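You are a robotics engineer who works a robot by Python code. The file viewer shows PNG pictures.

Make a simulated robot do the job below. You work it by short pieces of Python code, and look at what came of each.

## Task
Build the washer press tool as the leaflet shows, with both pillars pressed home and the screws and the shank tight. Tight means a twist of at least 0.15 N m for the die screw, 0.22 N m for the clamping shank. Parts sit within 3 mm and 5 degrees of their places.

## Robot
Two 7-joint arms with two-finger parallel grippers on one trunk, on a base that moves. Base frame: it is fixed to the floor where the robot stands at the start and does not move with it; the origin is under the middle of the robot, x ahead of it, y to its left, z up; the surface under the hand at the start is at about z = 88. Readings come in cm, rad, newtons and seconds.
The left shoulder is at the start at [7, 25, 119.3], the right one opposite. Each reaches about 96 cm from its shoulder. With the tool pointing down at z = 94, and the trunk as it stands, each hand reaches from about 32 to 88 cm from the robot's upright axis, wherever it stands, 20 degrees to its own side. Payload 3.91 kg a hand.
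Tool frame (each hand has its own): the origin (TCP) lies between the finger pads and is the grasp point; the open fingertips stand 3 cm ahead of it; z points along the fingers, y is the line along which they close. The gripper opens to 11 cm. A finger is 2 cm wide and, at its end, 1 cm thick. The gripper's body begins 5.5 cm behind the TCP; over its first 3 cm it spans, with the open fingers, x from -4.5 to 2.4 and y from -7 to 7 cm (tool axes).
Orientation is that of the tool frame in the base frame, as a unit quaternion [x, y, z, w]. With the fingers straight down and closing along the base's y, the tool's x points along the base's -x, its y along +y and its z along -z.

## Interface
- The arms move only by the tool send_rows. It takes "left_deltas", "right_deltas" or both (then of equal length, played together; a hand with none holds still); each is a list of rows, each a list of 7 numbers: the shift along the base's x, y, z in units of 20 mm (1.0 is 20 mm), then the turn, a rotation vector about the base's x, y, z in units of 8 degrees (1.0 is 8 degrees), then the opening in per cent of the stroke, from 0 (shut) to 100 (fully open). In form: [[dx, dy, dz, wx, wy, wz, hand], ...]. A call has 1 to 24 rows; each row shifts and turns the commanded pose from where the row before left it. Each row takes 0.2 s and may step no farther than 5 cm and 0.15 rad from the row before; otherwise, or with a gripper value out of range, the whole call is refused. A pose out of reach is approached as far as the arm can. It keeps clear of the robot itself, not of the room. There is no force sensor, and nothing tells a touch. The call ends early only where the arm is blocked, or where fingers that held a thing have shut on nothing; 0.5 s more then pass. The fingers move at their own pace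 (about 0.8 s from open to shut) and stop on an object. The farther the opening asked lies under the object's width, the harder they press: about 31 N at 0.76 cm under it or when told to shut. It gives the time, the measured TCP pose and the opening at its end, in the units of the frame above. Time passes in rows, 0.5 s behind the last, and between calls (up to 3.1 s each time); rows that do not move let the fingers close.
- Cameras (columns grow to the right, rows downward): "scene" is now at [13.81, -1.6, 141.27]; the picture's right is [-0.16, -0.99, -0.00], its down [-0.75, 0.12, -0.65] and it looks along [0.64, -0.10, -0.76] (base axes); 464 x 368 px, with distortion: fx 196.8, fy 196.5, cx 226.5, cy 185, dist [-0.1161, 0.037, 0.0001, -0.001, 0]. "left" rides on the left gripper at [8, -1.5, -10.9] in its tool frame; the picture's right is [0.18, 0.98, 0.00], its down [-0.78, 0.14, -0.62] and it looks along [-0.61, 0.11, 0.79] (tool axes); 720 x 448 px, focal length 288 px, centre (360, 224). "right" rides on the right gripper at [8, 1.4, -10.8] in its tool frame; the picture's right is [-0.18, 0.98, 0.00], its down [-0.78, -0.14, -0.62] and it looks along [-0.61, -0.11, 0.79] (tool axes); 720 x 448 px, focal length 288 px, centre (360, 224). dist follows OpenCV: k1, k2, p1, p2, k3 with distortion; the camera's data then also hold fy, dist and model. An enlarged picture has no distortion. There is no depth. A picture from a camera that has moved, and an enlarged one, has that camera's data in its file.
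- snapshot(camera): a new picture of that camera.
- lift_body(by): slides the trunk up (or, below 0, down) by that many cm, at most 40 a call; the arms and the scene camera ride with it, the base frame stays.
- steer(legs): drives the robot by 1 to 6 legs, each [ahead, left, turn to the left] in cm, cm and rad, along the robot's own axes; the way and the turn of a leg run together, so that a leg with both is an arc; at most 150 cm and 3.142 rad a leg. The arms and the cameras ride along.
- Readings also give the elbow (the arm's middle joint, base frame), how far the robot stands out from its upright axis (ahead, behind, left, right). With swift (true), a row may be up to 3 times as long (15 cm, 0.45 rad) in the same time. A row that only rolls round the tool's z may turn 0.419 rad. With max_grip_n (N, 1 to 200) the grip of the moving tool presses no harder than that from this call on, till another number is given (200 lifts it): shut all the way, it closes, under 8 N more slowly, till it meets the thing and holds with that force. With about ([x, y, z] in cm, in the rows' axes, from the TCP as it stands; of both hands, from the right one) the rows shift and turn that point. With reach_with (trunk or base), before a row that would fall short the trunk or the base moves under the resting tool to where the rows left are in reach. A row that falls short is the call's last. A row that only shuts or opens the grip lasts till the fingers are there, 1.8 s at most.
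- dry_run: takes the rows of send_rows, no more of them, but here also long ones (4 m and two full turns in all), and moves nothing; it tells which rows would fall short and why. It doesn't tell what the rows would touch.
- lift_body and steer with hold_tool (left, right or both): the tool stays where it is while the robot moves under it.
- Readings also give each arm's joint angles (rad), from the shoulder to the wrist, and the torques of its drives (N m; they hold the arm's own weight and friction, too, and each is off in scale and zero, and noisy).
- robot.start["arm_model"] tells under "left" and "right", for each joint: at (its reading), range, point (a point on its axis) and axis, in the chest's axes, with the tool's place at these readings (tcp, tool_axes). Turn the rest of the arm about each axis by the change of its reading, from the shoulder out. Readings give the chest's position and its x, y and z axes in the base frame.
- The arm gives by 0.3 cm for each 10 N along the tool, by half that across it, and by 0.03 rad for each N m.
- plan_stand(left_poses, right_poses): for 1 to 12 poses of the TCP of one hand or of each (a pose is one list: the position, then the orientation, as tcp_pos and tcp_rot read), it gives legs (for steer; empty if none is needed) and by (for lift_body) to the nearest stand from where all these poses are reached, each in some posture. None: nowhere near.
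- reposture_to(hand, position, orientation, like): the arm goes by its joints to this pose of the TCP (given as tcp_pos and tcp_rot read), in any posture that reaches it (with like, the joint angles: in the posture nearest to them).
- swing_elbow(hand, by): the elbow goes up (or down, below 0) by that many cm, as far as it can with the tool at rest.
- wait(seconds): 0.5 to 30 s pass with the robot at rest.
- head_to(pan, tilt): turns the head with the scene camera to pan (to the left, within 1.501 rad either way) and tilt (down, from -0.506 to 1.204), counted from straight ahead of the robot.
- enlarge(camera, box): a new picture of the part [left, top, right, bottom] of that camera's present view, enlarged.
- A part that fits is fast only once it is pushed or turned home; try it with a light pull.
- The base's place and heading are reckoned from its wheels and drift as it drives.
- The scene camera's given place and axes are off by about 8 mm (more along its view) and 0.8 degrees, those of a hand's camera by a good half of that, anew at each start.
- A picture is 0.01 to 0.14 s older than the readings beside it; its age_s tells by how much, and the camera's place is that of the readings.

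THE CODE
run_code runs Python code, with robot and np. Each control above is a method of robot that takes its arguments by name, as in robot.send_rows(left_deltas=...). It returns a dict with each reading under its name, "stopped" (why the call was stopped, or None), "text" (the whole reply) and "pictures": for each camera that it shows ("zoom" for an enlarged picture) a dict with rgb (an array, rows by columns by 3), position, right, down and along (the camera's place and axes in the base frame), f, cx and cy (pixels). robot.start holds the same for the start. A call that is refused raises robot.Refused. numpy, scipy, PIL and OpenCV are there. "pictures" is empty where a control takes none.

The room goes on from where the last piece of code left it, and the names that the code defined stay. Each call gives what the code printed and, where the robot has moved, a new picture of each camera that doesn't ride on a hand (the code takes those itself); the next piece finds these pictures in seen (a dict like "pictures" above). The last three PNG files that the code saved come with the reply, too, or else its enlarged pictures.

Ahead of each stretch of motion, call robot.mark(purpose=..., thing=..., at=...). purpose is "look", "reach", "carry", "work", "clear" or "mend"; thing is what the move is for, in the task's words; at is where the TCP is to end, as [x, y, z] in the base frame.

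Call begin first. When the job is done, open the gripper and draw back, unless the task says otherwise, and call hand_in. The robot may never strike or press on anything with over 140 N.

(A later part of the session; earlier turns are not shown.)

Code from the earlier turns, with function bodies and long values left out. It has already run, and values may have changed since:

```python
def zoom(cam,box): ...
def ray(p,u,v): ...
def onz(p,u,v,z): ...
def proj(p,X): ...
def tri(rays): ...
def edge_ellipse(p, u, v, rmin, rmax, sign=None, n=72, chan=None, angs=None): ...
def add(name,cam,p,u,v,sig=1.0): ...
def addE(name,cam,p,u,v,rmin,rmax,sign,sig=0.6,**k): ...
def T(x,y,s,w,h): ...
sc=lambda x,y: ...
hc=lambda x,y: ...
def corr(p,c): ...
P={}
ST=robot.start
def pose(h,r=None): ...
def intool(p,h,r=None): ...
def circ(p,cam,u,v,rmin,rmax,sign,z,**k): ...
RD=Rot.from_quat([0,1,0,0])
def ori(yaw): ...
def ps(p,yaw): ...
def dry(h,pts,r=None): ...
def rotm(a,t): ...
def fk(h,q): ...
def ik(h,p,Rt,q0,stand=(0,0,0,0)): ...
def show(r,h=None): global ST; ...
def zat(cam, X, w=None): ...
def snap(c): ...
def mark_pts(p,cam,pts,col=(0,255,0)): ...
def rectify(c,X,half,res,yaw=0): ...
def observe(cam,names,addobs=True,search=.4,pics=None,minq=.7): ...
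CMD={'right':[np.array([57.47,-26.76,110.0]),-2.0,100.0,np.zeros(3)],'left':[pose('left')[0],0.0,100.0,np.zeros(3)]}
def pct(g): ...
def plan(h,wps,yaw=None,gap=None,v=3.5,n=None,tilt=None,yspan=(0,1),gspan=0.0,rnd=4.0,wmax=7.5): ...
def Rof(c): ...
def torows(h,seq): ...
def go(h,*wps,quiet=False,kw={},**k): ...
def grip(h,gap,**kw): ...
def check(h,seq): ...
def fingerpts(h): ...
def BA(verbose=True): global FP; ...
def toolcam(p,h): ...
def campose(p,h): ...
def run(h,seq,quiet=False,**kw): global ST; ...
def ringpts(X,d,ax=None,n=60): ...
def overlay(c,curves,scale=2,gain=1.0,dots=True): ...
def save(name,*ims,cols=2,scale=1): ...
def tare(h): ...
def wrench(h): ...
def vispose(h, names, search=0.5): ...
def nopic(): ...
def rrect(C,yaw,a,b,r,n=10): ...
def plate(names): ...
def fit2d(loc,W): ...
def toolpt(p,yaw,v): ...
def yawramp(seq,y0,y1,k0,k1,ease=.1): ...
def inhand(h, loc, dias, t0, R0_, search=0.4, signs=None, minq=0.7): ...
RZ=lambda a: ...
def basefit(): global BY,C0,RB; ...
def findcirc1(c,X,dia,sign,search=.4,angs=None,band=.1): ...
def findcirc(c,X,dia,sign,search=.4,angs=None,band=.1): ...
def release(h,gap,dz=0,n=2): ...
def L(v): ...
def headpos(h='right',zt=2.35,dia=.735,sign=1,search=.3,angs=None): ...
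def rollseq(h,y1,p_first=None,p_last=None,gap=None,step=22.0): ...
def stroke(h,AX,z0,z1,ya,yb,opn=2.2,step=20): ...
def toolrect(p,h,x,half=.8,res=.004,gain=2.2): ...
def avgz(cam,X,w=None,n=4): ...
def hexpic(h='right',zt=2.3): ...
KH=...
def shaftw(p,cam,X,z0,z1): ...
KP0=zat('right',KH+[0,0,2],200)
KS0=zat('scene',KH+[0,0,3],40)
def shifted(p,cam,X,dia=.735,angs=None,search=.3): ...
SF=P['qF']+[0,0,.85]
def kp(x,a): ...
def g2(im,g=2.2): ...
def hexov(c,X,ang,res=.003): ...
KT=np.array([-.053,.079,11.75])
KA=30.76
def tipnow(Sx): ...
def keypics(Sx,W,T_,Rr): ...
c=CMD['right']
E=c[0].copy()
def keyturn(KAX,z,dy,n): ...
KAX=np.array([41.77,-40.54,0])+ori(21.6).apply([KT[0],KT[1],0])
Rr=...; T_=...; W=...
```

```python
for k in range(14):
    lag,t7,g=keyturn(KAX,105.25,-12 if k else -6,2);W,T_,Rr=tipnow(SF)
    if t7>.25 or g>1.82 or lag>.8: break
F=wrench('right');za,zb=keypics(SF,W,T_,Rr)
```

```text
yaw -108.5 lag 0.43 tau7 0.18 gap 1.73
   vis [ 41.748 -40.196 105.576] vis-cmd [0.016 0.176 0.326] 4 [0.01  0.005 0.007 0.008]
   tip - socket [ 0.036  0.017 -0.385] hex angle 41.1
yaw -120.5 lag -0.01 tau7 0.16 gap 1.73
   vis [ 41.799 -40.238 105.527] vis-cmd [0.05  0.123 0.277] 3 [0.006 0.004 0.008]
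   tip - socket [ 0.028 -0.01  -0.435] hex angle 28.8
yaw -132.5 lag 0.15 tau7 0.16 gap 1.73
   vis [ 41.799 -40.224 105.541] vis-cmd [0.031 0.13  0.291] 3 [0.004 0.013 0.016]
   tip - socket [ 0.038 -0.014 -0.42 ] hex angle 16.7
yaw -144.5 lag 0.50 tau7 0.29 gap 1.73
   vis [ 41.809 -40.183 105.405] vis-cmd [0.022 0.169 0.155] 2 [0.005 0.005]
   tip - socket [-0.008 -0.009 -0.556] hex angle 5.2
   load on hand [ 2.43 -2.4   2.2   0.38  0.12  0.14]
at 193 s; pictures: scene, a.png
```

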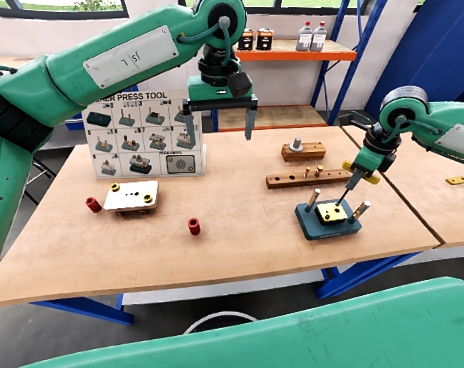

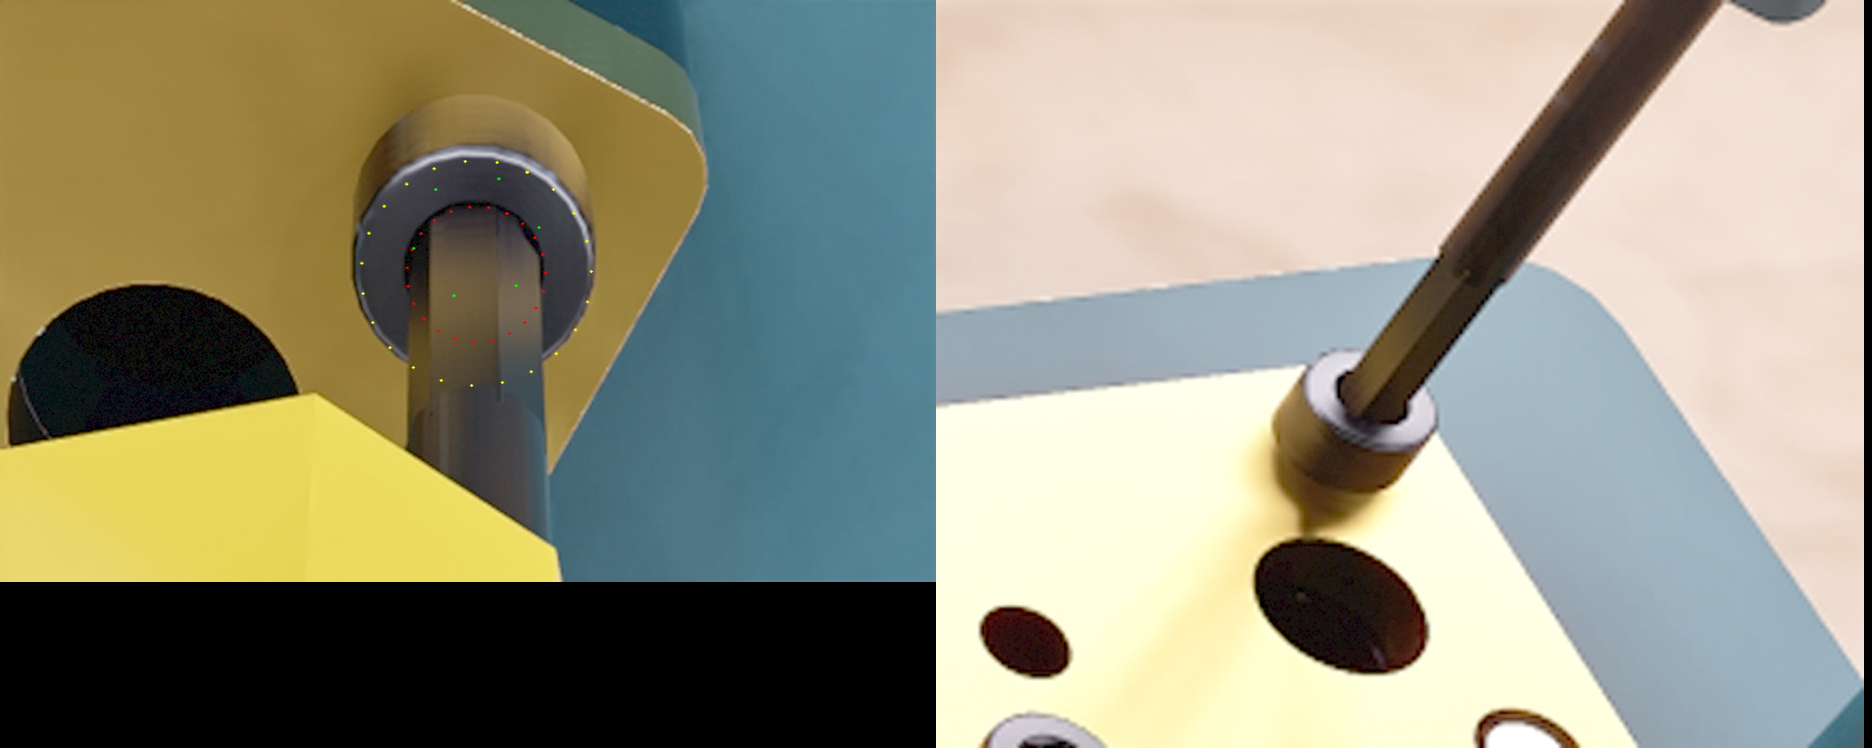

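```python
for k in range(8):
    lag,t7,g=keyturn(KAX,105.25,-6,2)
    if t7>.44 or g>1.9 or lag>1.5: break
F=wrench('right');W,T_,Rr=tipnow(SF);za,zb=keypics(SF,W,T_,Rr)
o=observe('scene',['tA','tB','uS','uB','qs','qb'],addobs=False,search=.3)
```

```text
yaw -150.5 lag 0.77 tau7 0.34 gap 1.73
yaw -156.5 lag 0.87 tau7 0.49 gap 1.73
   load on hand [ 2.84 -2.66  2.46  0.27 -0.08  0.34]
   vis [ 41.842 -40.214 105.467] vis-cmd [0.035 0.139 0.217] 3 [0.003 0.021 0.02 ]
   tip - socket [ 0.017 -0.02  -0.494] hex angle 53.4
tA scene [ 43.174 -31.619 100.378] d [-0.033  0.022] dia 1.334 q 0.93 
tB scene [ 36.806 -43.425 100.378] d [ 0.004 -0.018] dia 1.633 q 0.86 
uS scene [ 57.005 -37.162  94.905] d [-0.033  0.023] dia 1.215 q 0.72 
uB scene [ 56.824 -41.665  94.911] d [-0.011  0.006] dia 2.008 q 0.76 
qs scene [ 40.045 -35.821  93.353] d [-0.01  -0.012] dia 0.835 q 0.92 
qb scene [ 39.926 -39.201  93.358] d [-0.009  0.006] dia 1.641 q 0.93
at 194 s; pictures: scene, a.png, o_scene.png
```

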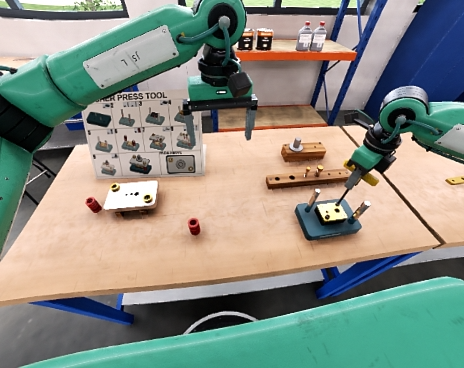

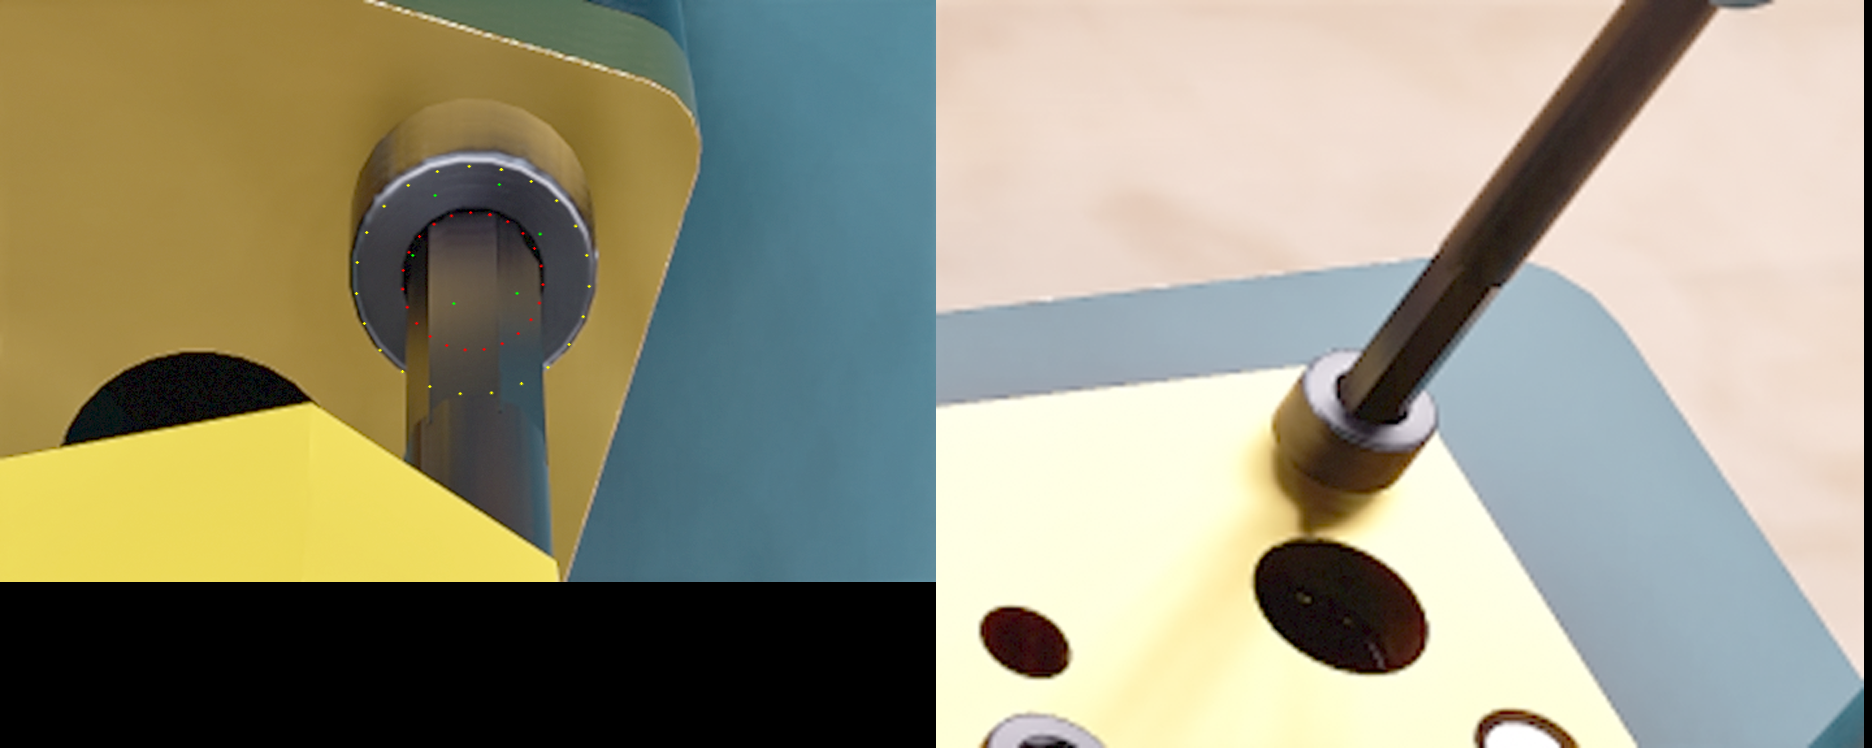

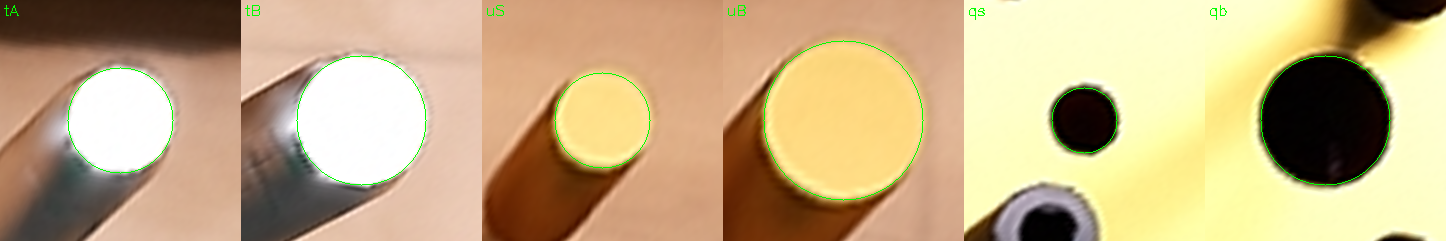

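```python
KT=np.array([-.075,.07,11.75])
SN=P['qN']+[0,0,.86]
KAX2=KAX+SN-SF+[0,.04,0];KAX2[2]=0
E=KAX2-ori(-64.3).apply([KT[0],KT[1],0]);E[2]=106.25
robot.mark(purpose='carry',thing='hex key',at=L(E-[0,0,.8]))
c=CMD['right'];p0=c[0].copy()
pre=[[p0+[0,0,.1],c[1]+1.5,0.0,c[3]],[p0+[0,0,.5],c[1]+2,0.0,c[3]],[p0+[0,0,1.3],c[1]+2,0.0,c[3]]]
CMD['right']=pre[-1];seq=pre+plan('right',[p0+[0,0,2.4],[E[0],E[1],107.65],E],rnd=1.0,yaw=-64.3,n=15);CMD['right']=c
print(max(abs(r[5]) for r in torows('right',seq))*8,check('right',seq));run('right',seq);tare('right')
W,T_,Rr=tipnow(SN);za,zb=keypics(SN,W,T_,Rr)
zf=avgz('right',SF,60,4);cf=corr(zf,'right');cf['position']=cf['position']+T_-campose(zf,'right')[0]
zs=avgz('scene',SF,22,4)
save('b.png',hexov(cf,SF-[0,0,.04],53.4),hexov(corr(zs,'scene'),SF-[0,0,.04],53.4))
```

```text
8.005917159763325 every row is in reach
right t 198.0 pos [ 38.02 -34.73 106.36] yaw -64.01 ztilt [-0.29  0.18] gap 1.73 stop None
   q [1.688, 1.395, -1.487, 2.372, -1.41, 1.693, -1.035] tau [10.9, -3.55, 6.42, -2.2, -0.03, -0.11, 0.1]
   cmd [ 38.079 -34.844 106.25 ] -64.3 err [-0.059  0.114  0.11 ] camerr [0.07  0.249 0.065]
   vis [ 38.093 -34.681 106.377] vis-cmd [0.013 0.163 0.127] 2 [0.004 0.004]
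   tip - socket [-0.053  0.066  0.412] hex angle 25.1
at 198 s; pictures: scene, a.png, b.png
```

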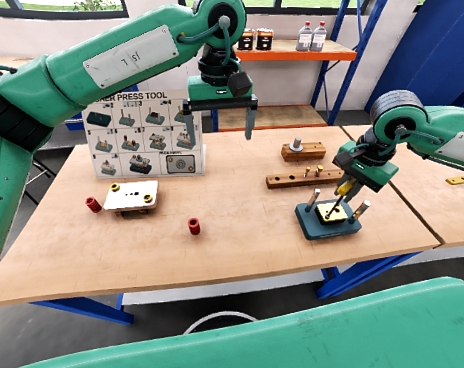

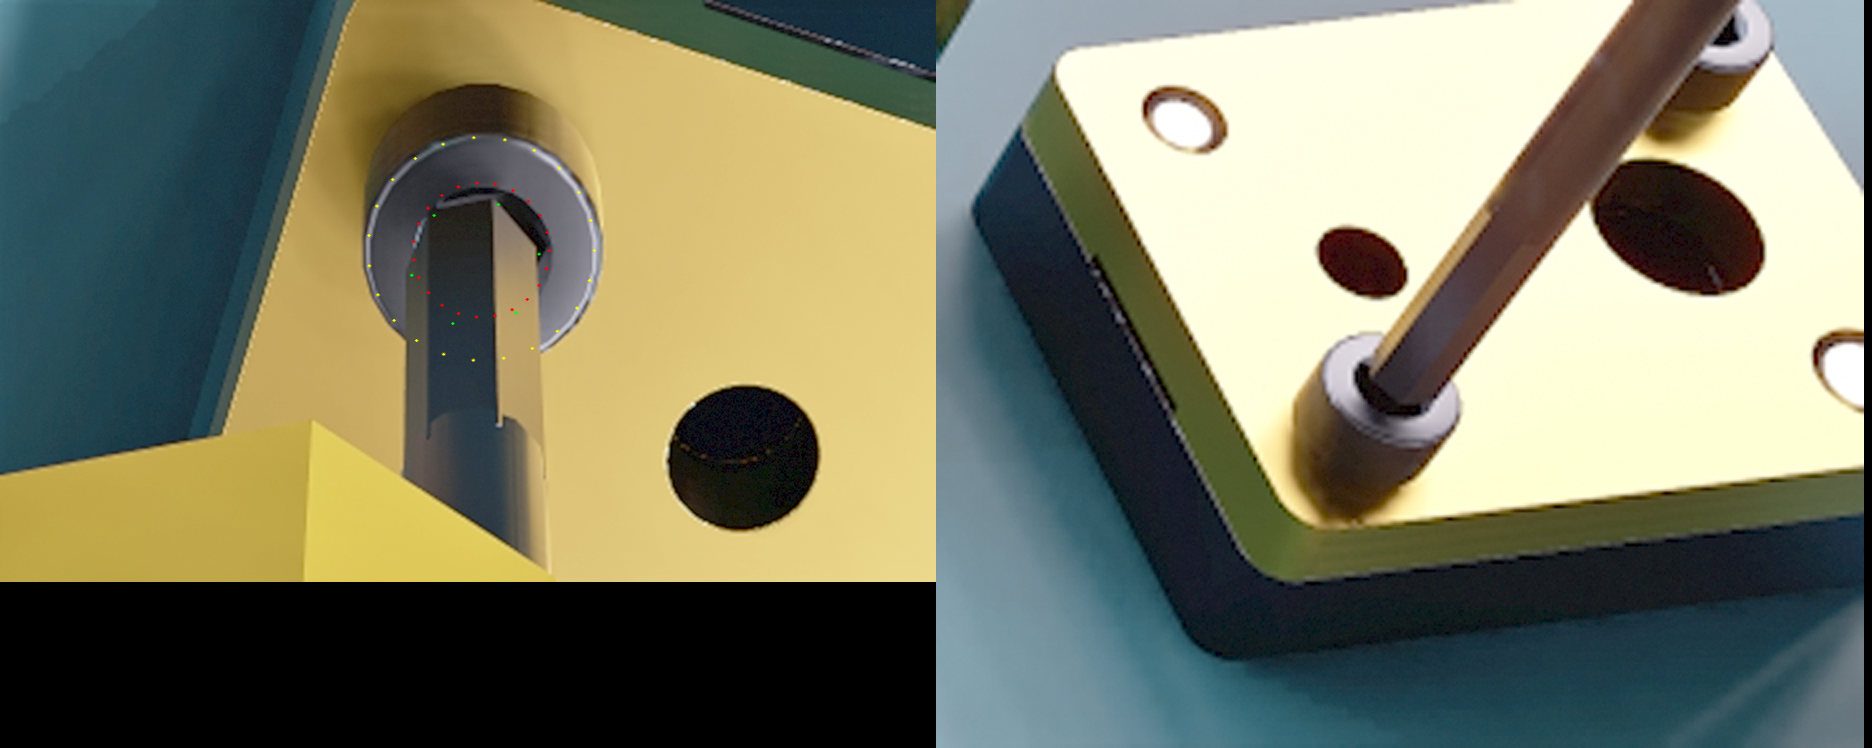

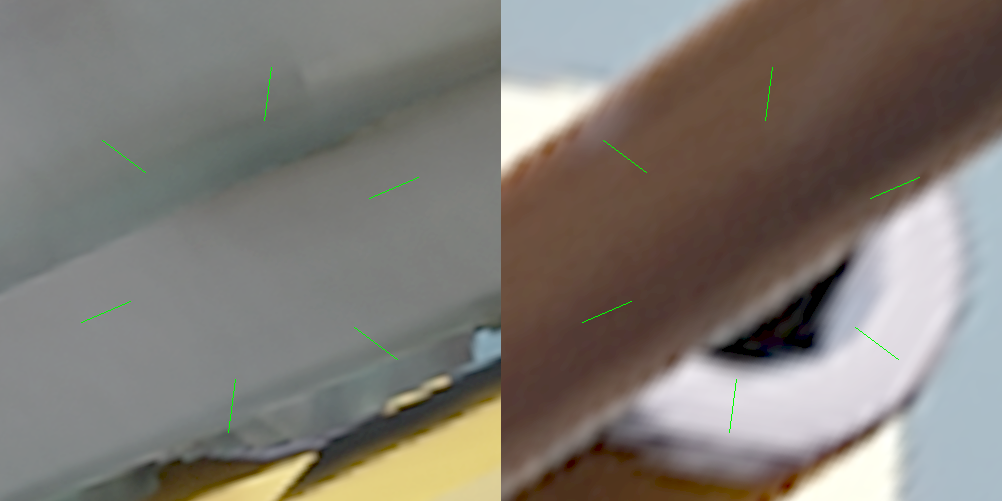

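```python
KT=np.array([-.05,.042,11.75]);NF=['qs','qb','dwA','dwB','tA']
W,T_,Rr=tipnow(SN)
tip_new=T_+RZ(30).apply(W-T_)
E=CMD['right'][0]+SN+[0,0,.17]-tip_new
go('right',E,yaw=-34.3,n=6)
W,T_,Rr=tipnow(SN);za,zb=keypics(SN,W,T_,Rr)
```

```text
vis [ 38.087 -34.674 106.417] vis-cmd [0.008 0.17  0.167] 3 [0.011 0.003 0.014]
   tip - socket [-0.095  0.084  0.452] hex angle 25.1
right t 199.4 pos [ 38.21 -34.72 106.12] yaw -34.08 ztilt [-0.33  0.1 ] gap 1.73 stop None
   q [1.651, 1.395, -1.457, 2.37, -1.422, 1.695, -1.559] tau [11.09, -3.38, 6.52, -2.38, 0.02, 0.02, 0.11]
   cmd [ 38.18  -34.928 105.968] -34.3 err [0.03  0.208 0.152] camerr [0.024 0.128 0.171]
   vis [ 38.219 -34.746 106.161] vis-cmd [0.039 0.182 0.193] 4 [0.006 0.01  0.018 0.021]
   tip - socket [0.034 0.026 0.196] hex angle 55.0
at 199 s; pictures: scene, a.png
```

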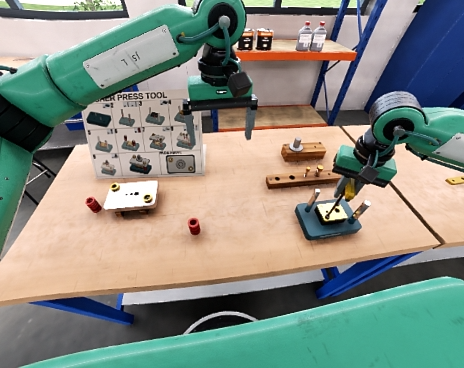

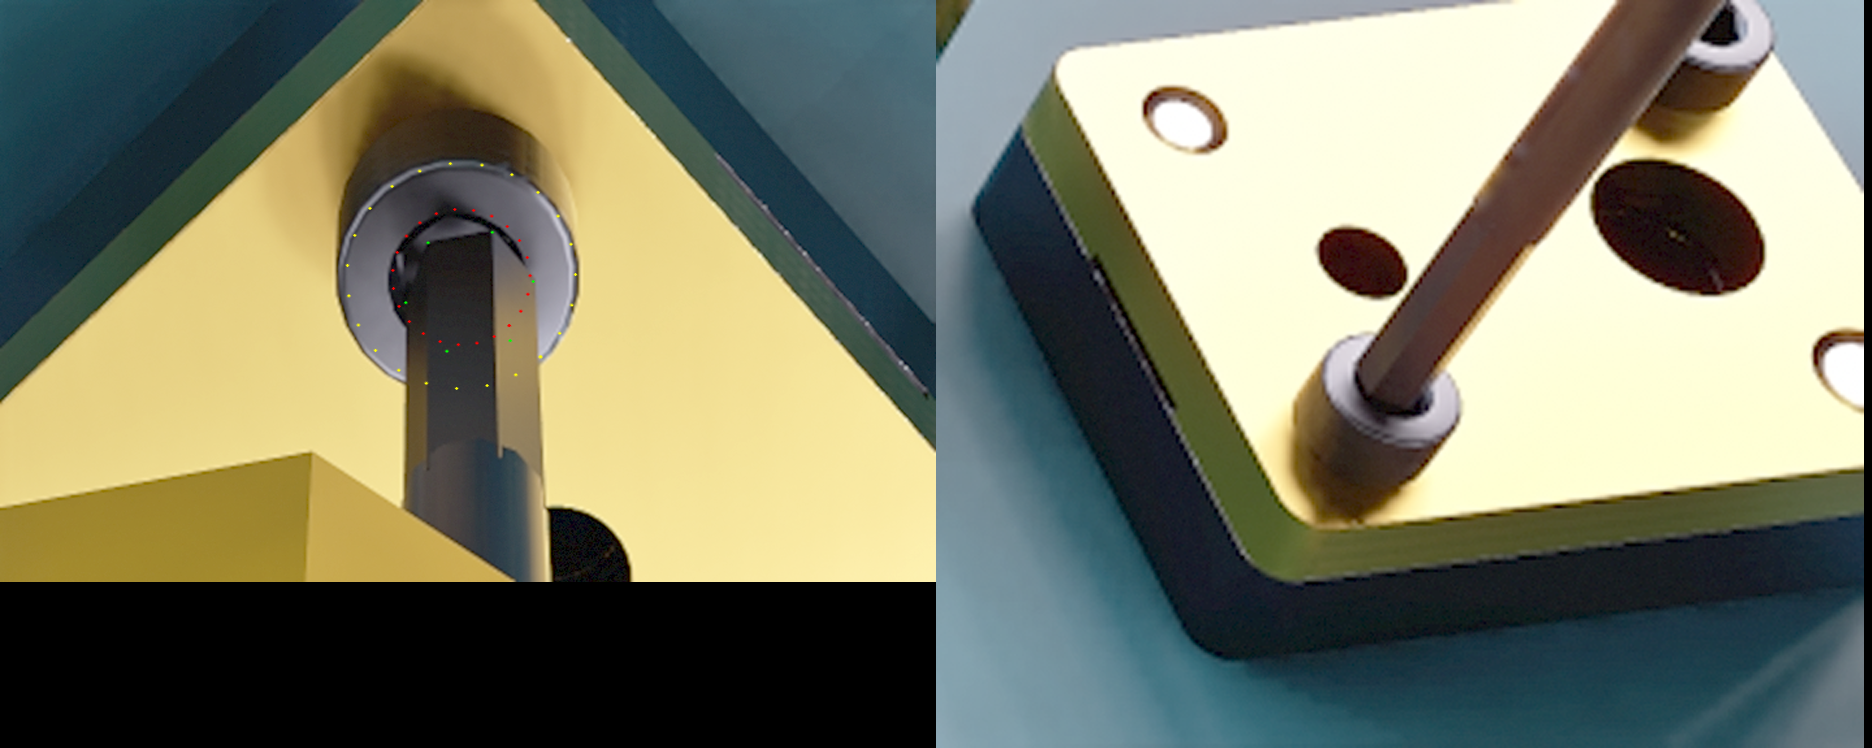

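```python
E=CMD['right'][0]+[-.04,-.055,0];c=CMD['right']
robot.mark(purpose='work',thing='first die screw',at=L(E-[0,0,.6]))
run('right',[[E-[0,0,dz],c[1],0.0,c[3]] for dz in (.03,.15,.32,.5)])
F=wrench('right');W,T_,Rr=tipnow(SN);za,zb=keypics(SN,W,T_,Rr)
```

```text
right t 200.5 pos [ 37.97 -34.75 105.51] yaw -34.19 ztilt [-0.08  0.14] gap 1.73 stop None
   q [1.641, 1.4, -1.463, 2.377, -1.436, 1.684, -1.559] tau [10.72, -2.71, 6.12, -1.68, 0.27, 0.1, 0.09]
   cmd [ 38.14  -34.983 105.468] -34.3 err [-0.17   0.233  0.042] camerr [0.074 0.176 0.091]
   load on hand [ 2.88  1.53  0.16 -0.28  0.18 -0.01]
   vis [ 38.103 -34.776 105.656] vis-cmd [-0.037  0.207  0.188] 3 [0.013 0.007 0.017]
   tip - socket [-0.031 -0.015 -0.309] hex angle 55.0
at 201 s; pictures: scene, a.png
```

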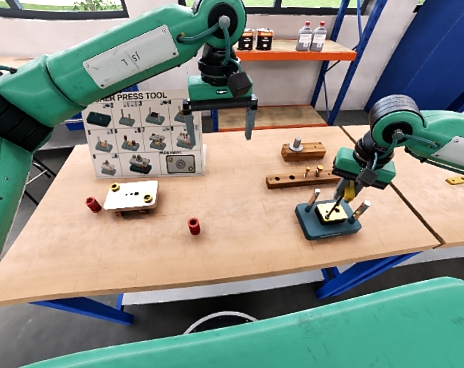

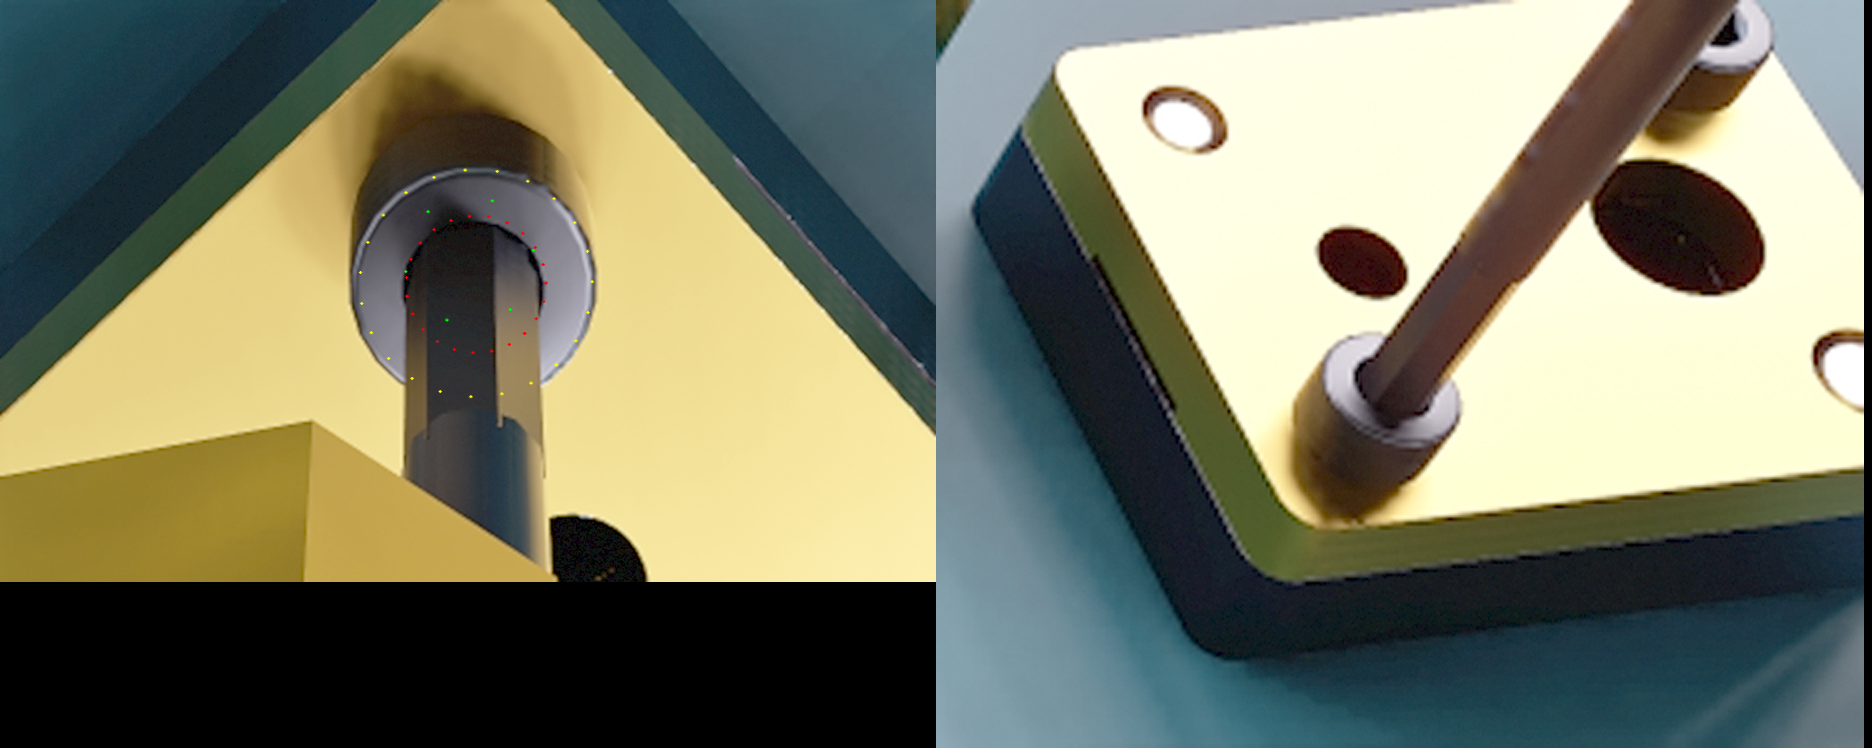

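```python
KAX2=CMD['right'][0]+[0,.04,0]+ori(-34.3).apply([KT[0],KT[1],0])
step=-23
for k in range(16):
    lag,t7,g=keyturn(KAX2,105.27,step,3 if abs(step)>14 else 2)
    if t7>.42 or g>1.9 or lag>1.5 or CMD['right'][1]<-272: break
    step=-23 if t7<.22 else -float(np.clip((.49-t7)/.017,4,16))
F=wrench('right');W,T_,Rr=tipnow(SN);za,zb=keypics(SN,W,T_,Rr)
o=observe('scene',['tA','tB','uS','uB','qs','qb'],addobs=False,search=.3)
```

```text
yaw -57.3 lag 0.07 tau7 0.11 gap 1.73
yaw -80.3 lag 0.12 tau7 0.19 gap 1.73
yaw -103.3 lag 0.06 tau7 0.15 gap 1.73
yaw -126.3 lag 0.05 tau7 0.16 gap 1.73
yaw -149.3 lag 0.15 tau7 0.13 gap 1.73
yaw -172.3 lag -0.13 tau7 0.07 gap 1.73
yaw -195.3 lag 0.37 tau7 0.40 gap 1.73
yaw -200.6 lag 1.01 tau7 0.49 gap 1.73
   load on hand [ 3.66 -0.75  4.25 -0.15  0.37  0.39]
   vis [ 38.295 -34.791 105.554] vis-cmd [0.028 0.123 0.284] 5 [0.004 0.01  0.014 0.005 0.003]
   tip - socket [ 0.021 -0.022 -0.411] hex angle 9.4
tA scene [ 43.179 -31.614 100.378] d [-0.029  0.027] dia 1.333 q 0.92 
tB scene [ 36.807 -43.429 100.378] d [ 0.005 -0.023] dia 1.617 q 0.83 
uS scene [ 57.016 -37.152  94.905] d [-0.022  0.033] dia 1.213 q 0.76 
uB scene [ 56.829 -41.659  94.911] d [-0.006  0.012] dia 2.013 q 0.72 
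qs scene [ 40.062 -35.809  93.353] d [0.006 0.001] dia 0.832 q 0.94 
qb scene [ 39.921 -39.198  93.358] d [-0.015  0.01 ] dia 1.630 q 0.82
at 208 s; pictures: scene, a.png, o_scene.png
```

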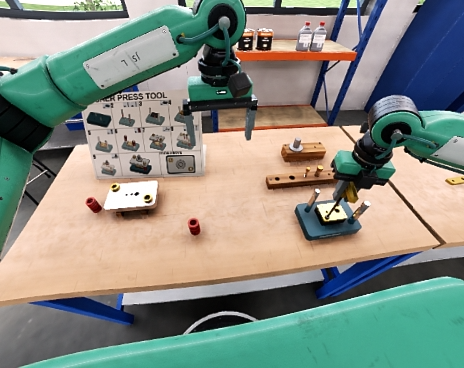

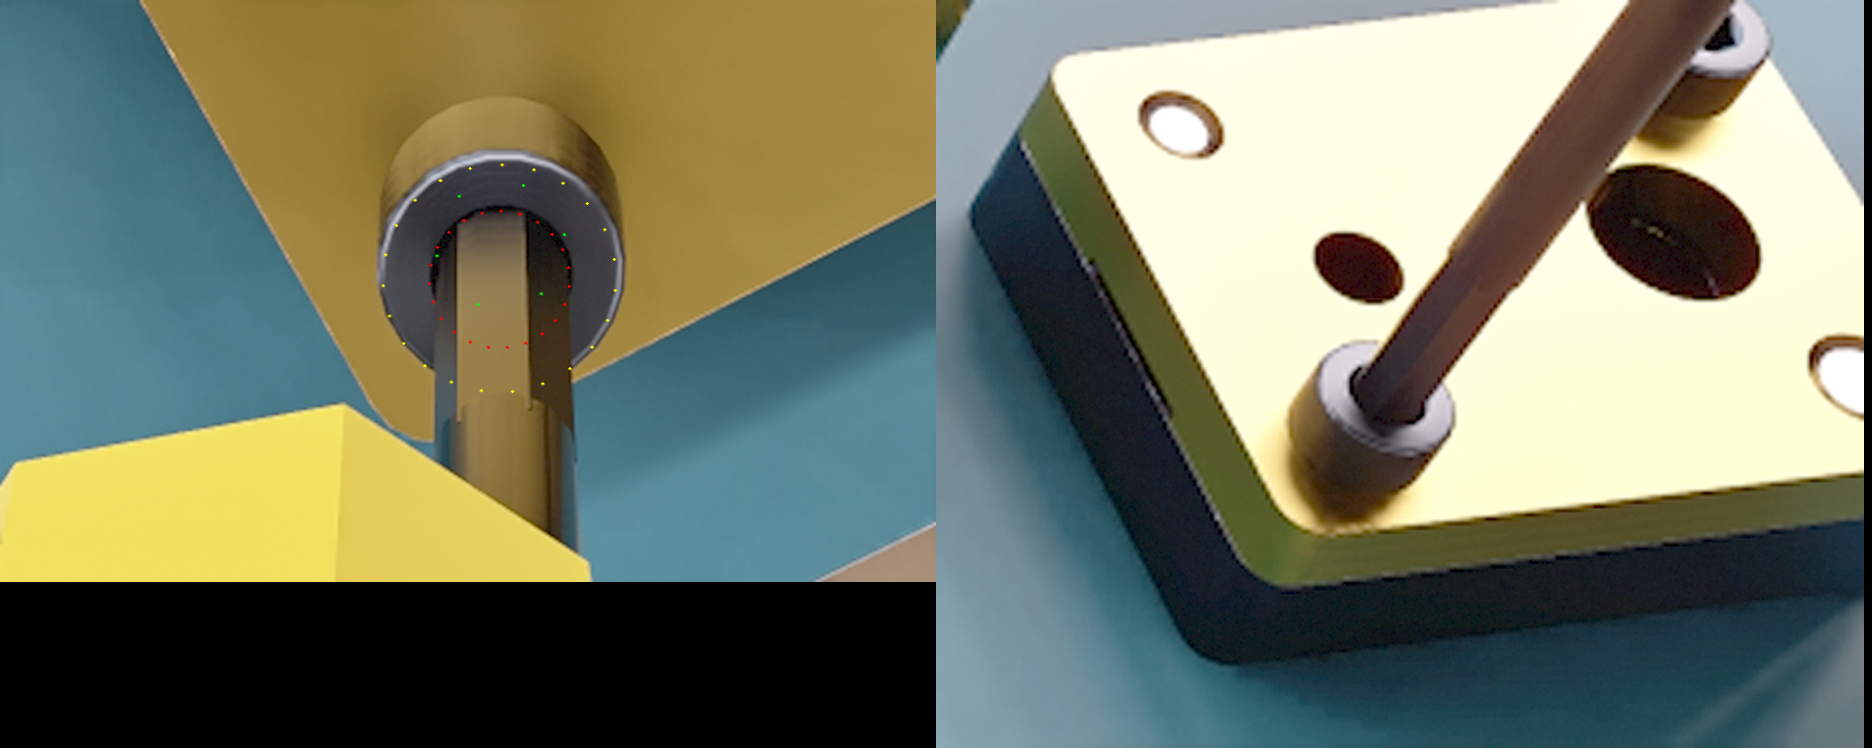

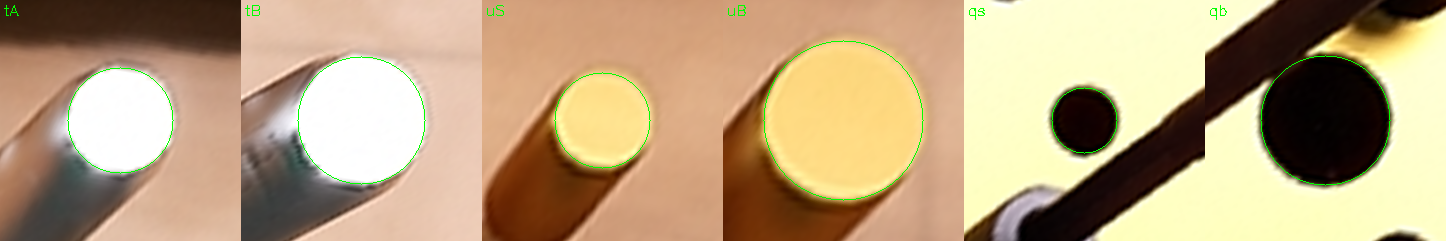

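```python
E=KH-[0,.18,0]-ori(-93.3).apply([KT[0],KT[1],0]);E[2]=104.9
robot.mark(purpose='carry',thing='hex key',at=L([E[0],E[1],100.4]))
c=CMD['right'];p0=c[0].copy()
pre=[[p0+[0,0,.1],c[1]+1.5,0.0,c[3]],[p0+[0,0,.5],c[1]+2,0.0,c[3]]]
CMD['right']=pre[-1];seq=pre+plan('right',[[p0[0],p0[1],109.6],[E[0],E[1],109.2],E],rnd=[3,2.8],yaw=-93.3,yspan=(.05,.95),n=22);CMD['right']=c
print(max(abs(r[5]) for r in torows('right',seq))*8,check('right',seq));run('right',seq);tare('right')
T_=vispose('right',['uB','uS','sh'],search=.3)
za=avgz('right',KH+[0,0,.4],60,3);zb=avgz('scene',KH+[0,0,.6],18,3);t,Rr=campose(za,'right')
X,d,q=findcirc(corr(za,'right'),KH,.85,1,search=.3,angs=np.arange(-30,210,4));print(X,d,q,'tool',Rr.inv().apply(X-t),'tip-hole',t+Rr.apply(KT)-X,T_+Rr.apply(KT)-KH)
hexp=[KT+[.022,.009,0]+.343*np.array([np.cos(a),np.sin(a),0]) for a in np.radians(KA+60*np.arange(6))]
save('a.png',overlay(toolcam(za,'right'),[hexp,Rr.inv().apply(ringpts(X,d,n=20)-t)],1.3,1.8),overlay(zb,[],2,1.8))
```

```text
7.071033541621802 every row is in reach
right t 213.2 pos [ 70.6  -47.16 104.99] yaw -93.24 ztilt [0.17 0.16] gap 1.73 stop None
   q [1.63, 0.887, -1.541, 1.152, -1.569, 1.649, -1.248] tau [24.12, -2.79, 7.44, -1.34, -0.11, -0.14, 0.12]
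   cmd [ 70.45  -47.399 104.9  ] -93.3 err [0.15  0.239 0.09 ] camerr [0.054 0.159 0.126]
   vis [ 70.403 -47.168 104.996] vis-cmd [-0.047  0.231  0.096] 3 [0.001 0.002 0.001]
[ 70.671 -47.362  92.586] 0.842750424386162 0.85 tool [-0.131  0.157 12.44 ] tip-hole [-0.111  0.087  0.69 ] [-0.029  0.068  0.659]
at 213 s; pictures: scene, a.png
```

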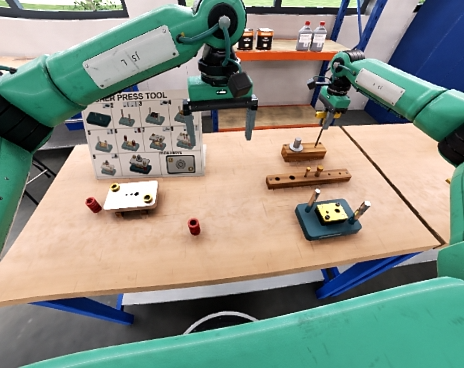

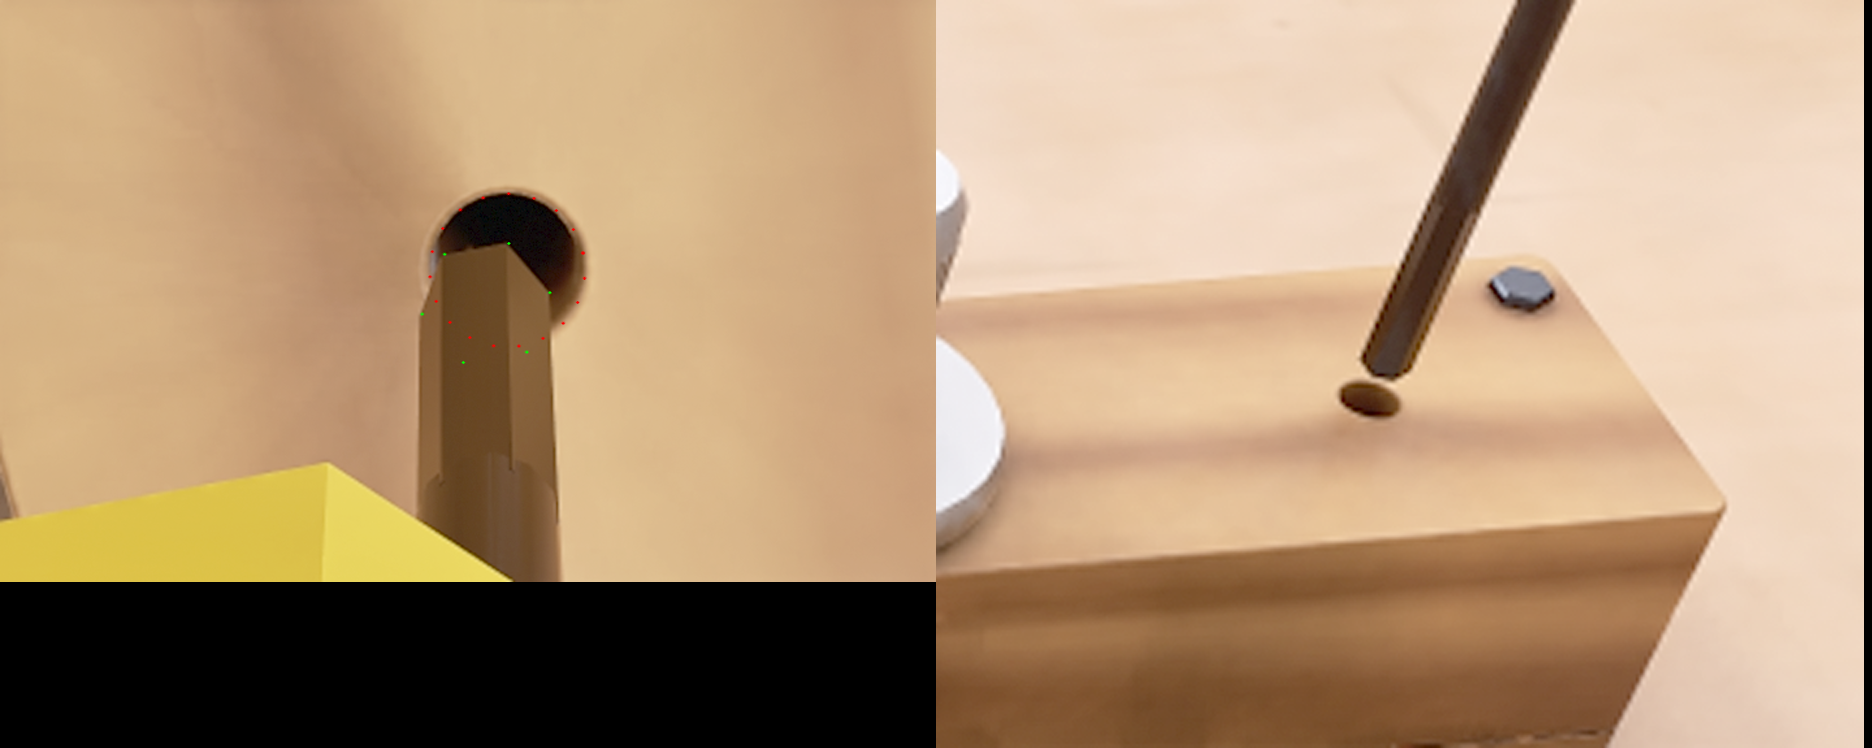

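```python
E=CMD['right'][0]+[.115,-.085,0];c=CMD['right']
run('right',[[E-[0,0,dz],c[1],0.0,c[3]] for dz in (.1,.4,.75,1.1)])
F=wrench('right');T_=vispose('right',['uB','uS','sh'],search=.3)
assert T_[2]-CMD['right'][0][2]<.28
go('right',[E[0],E[1]+.02,100.27],n=5)
F=wrench('right');T_=vispose('right',['uB','uS','sh'],search=.3)
za=zat('right',KH+[0,0,.4],160);zb=zat('scene',KH+[0,0,3],40);save('a.png',za,zb,KP0,KS0,scale=1.3)
```

```text
right t 214.2 pos [ 70.54 -47.17 103.76] yaw -93.24 ztilt [0.17 0.16] gap 1.73 stop None
   q [1.614, 0.888, -1.543, 1.152, -1.573, 1.632, -1.25] tau [24.4, -2.76, 7.96, -1.05, -0.01, -0.13, 0.12]
   cmd [ 70.565 -47.484 103.8  ] -93.3 err [-0.025  0.314 -0.04 ] camerr [-0.089  0.203  0.125]
   load on hand [ 1.2  -0.44 -0.77 -0.02  0.19 -0.  ]
   vis [ 70.454 -47.245 103.908] vis-cmd [-0.111  0.24   0.108] 3 [0.003 0.002 0.002]
right t 215.5 pos [ 70.6  -47.15 100.47] yaw -93.32 ztilt [0.17 0.16] gap 1.73 stop None
   q [1.562, 0.888, -1.548, 1.154, -1.583, 1.578, -1.248] tau [22.56, -1.9, 6.73, -0.32, -0.13, -0.23, 0.17]
   cmd [ 70.565 -47.464 100.27 ] -93.3 err [0.035 0.314 0.2  ] camerr [0.068 0.251 0.091]
   load on hand [ 5.5  -1.03  2.48  0.19  1.13  0.05]
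   vis [ 70.523 -47.195 100.391] vis-cmd [-0.042  0.269  0.121] 3 [0.007 0.013 0.018]
at 216 s; pictures: scene, a.png
```

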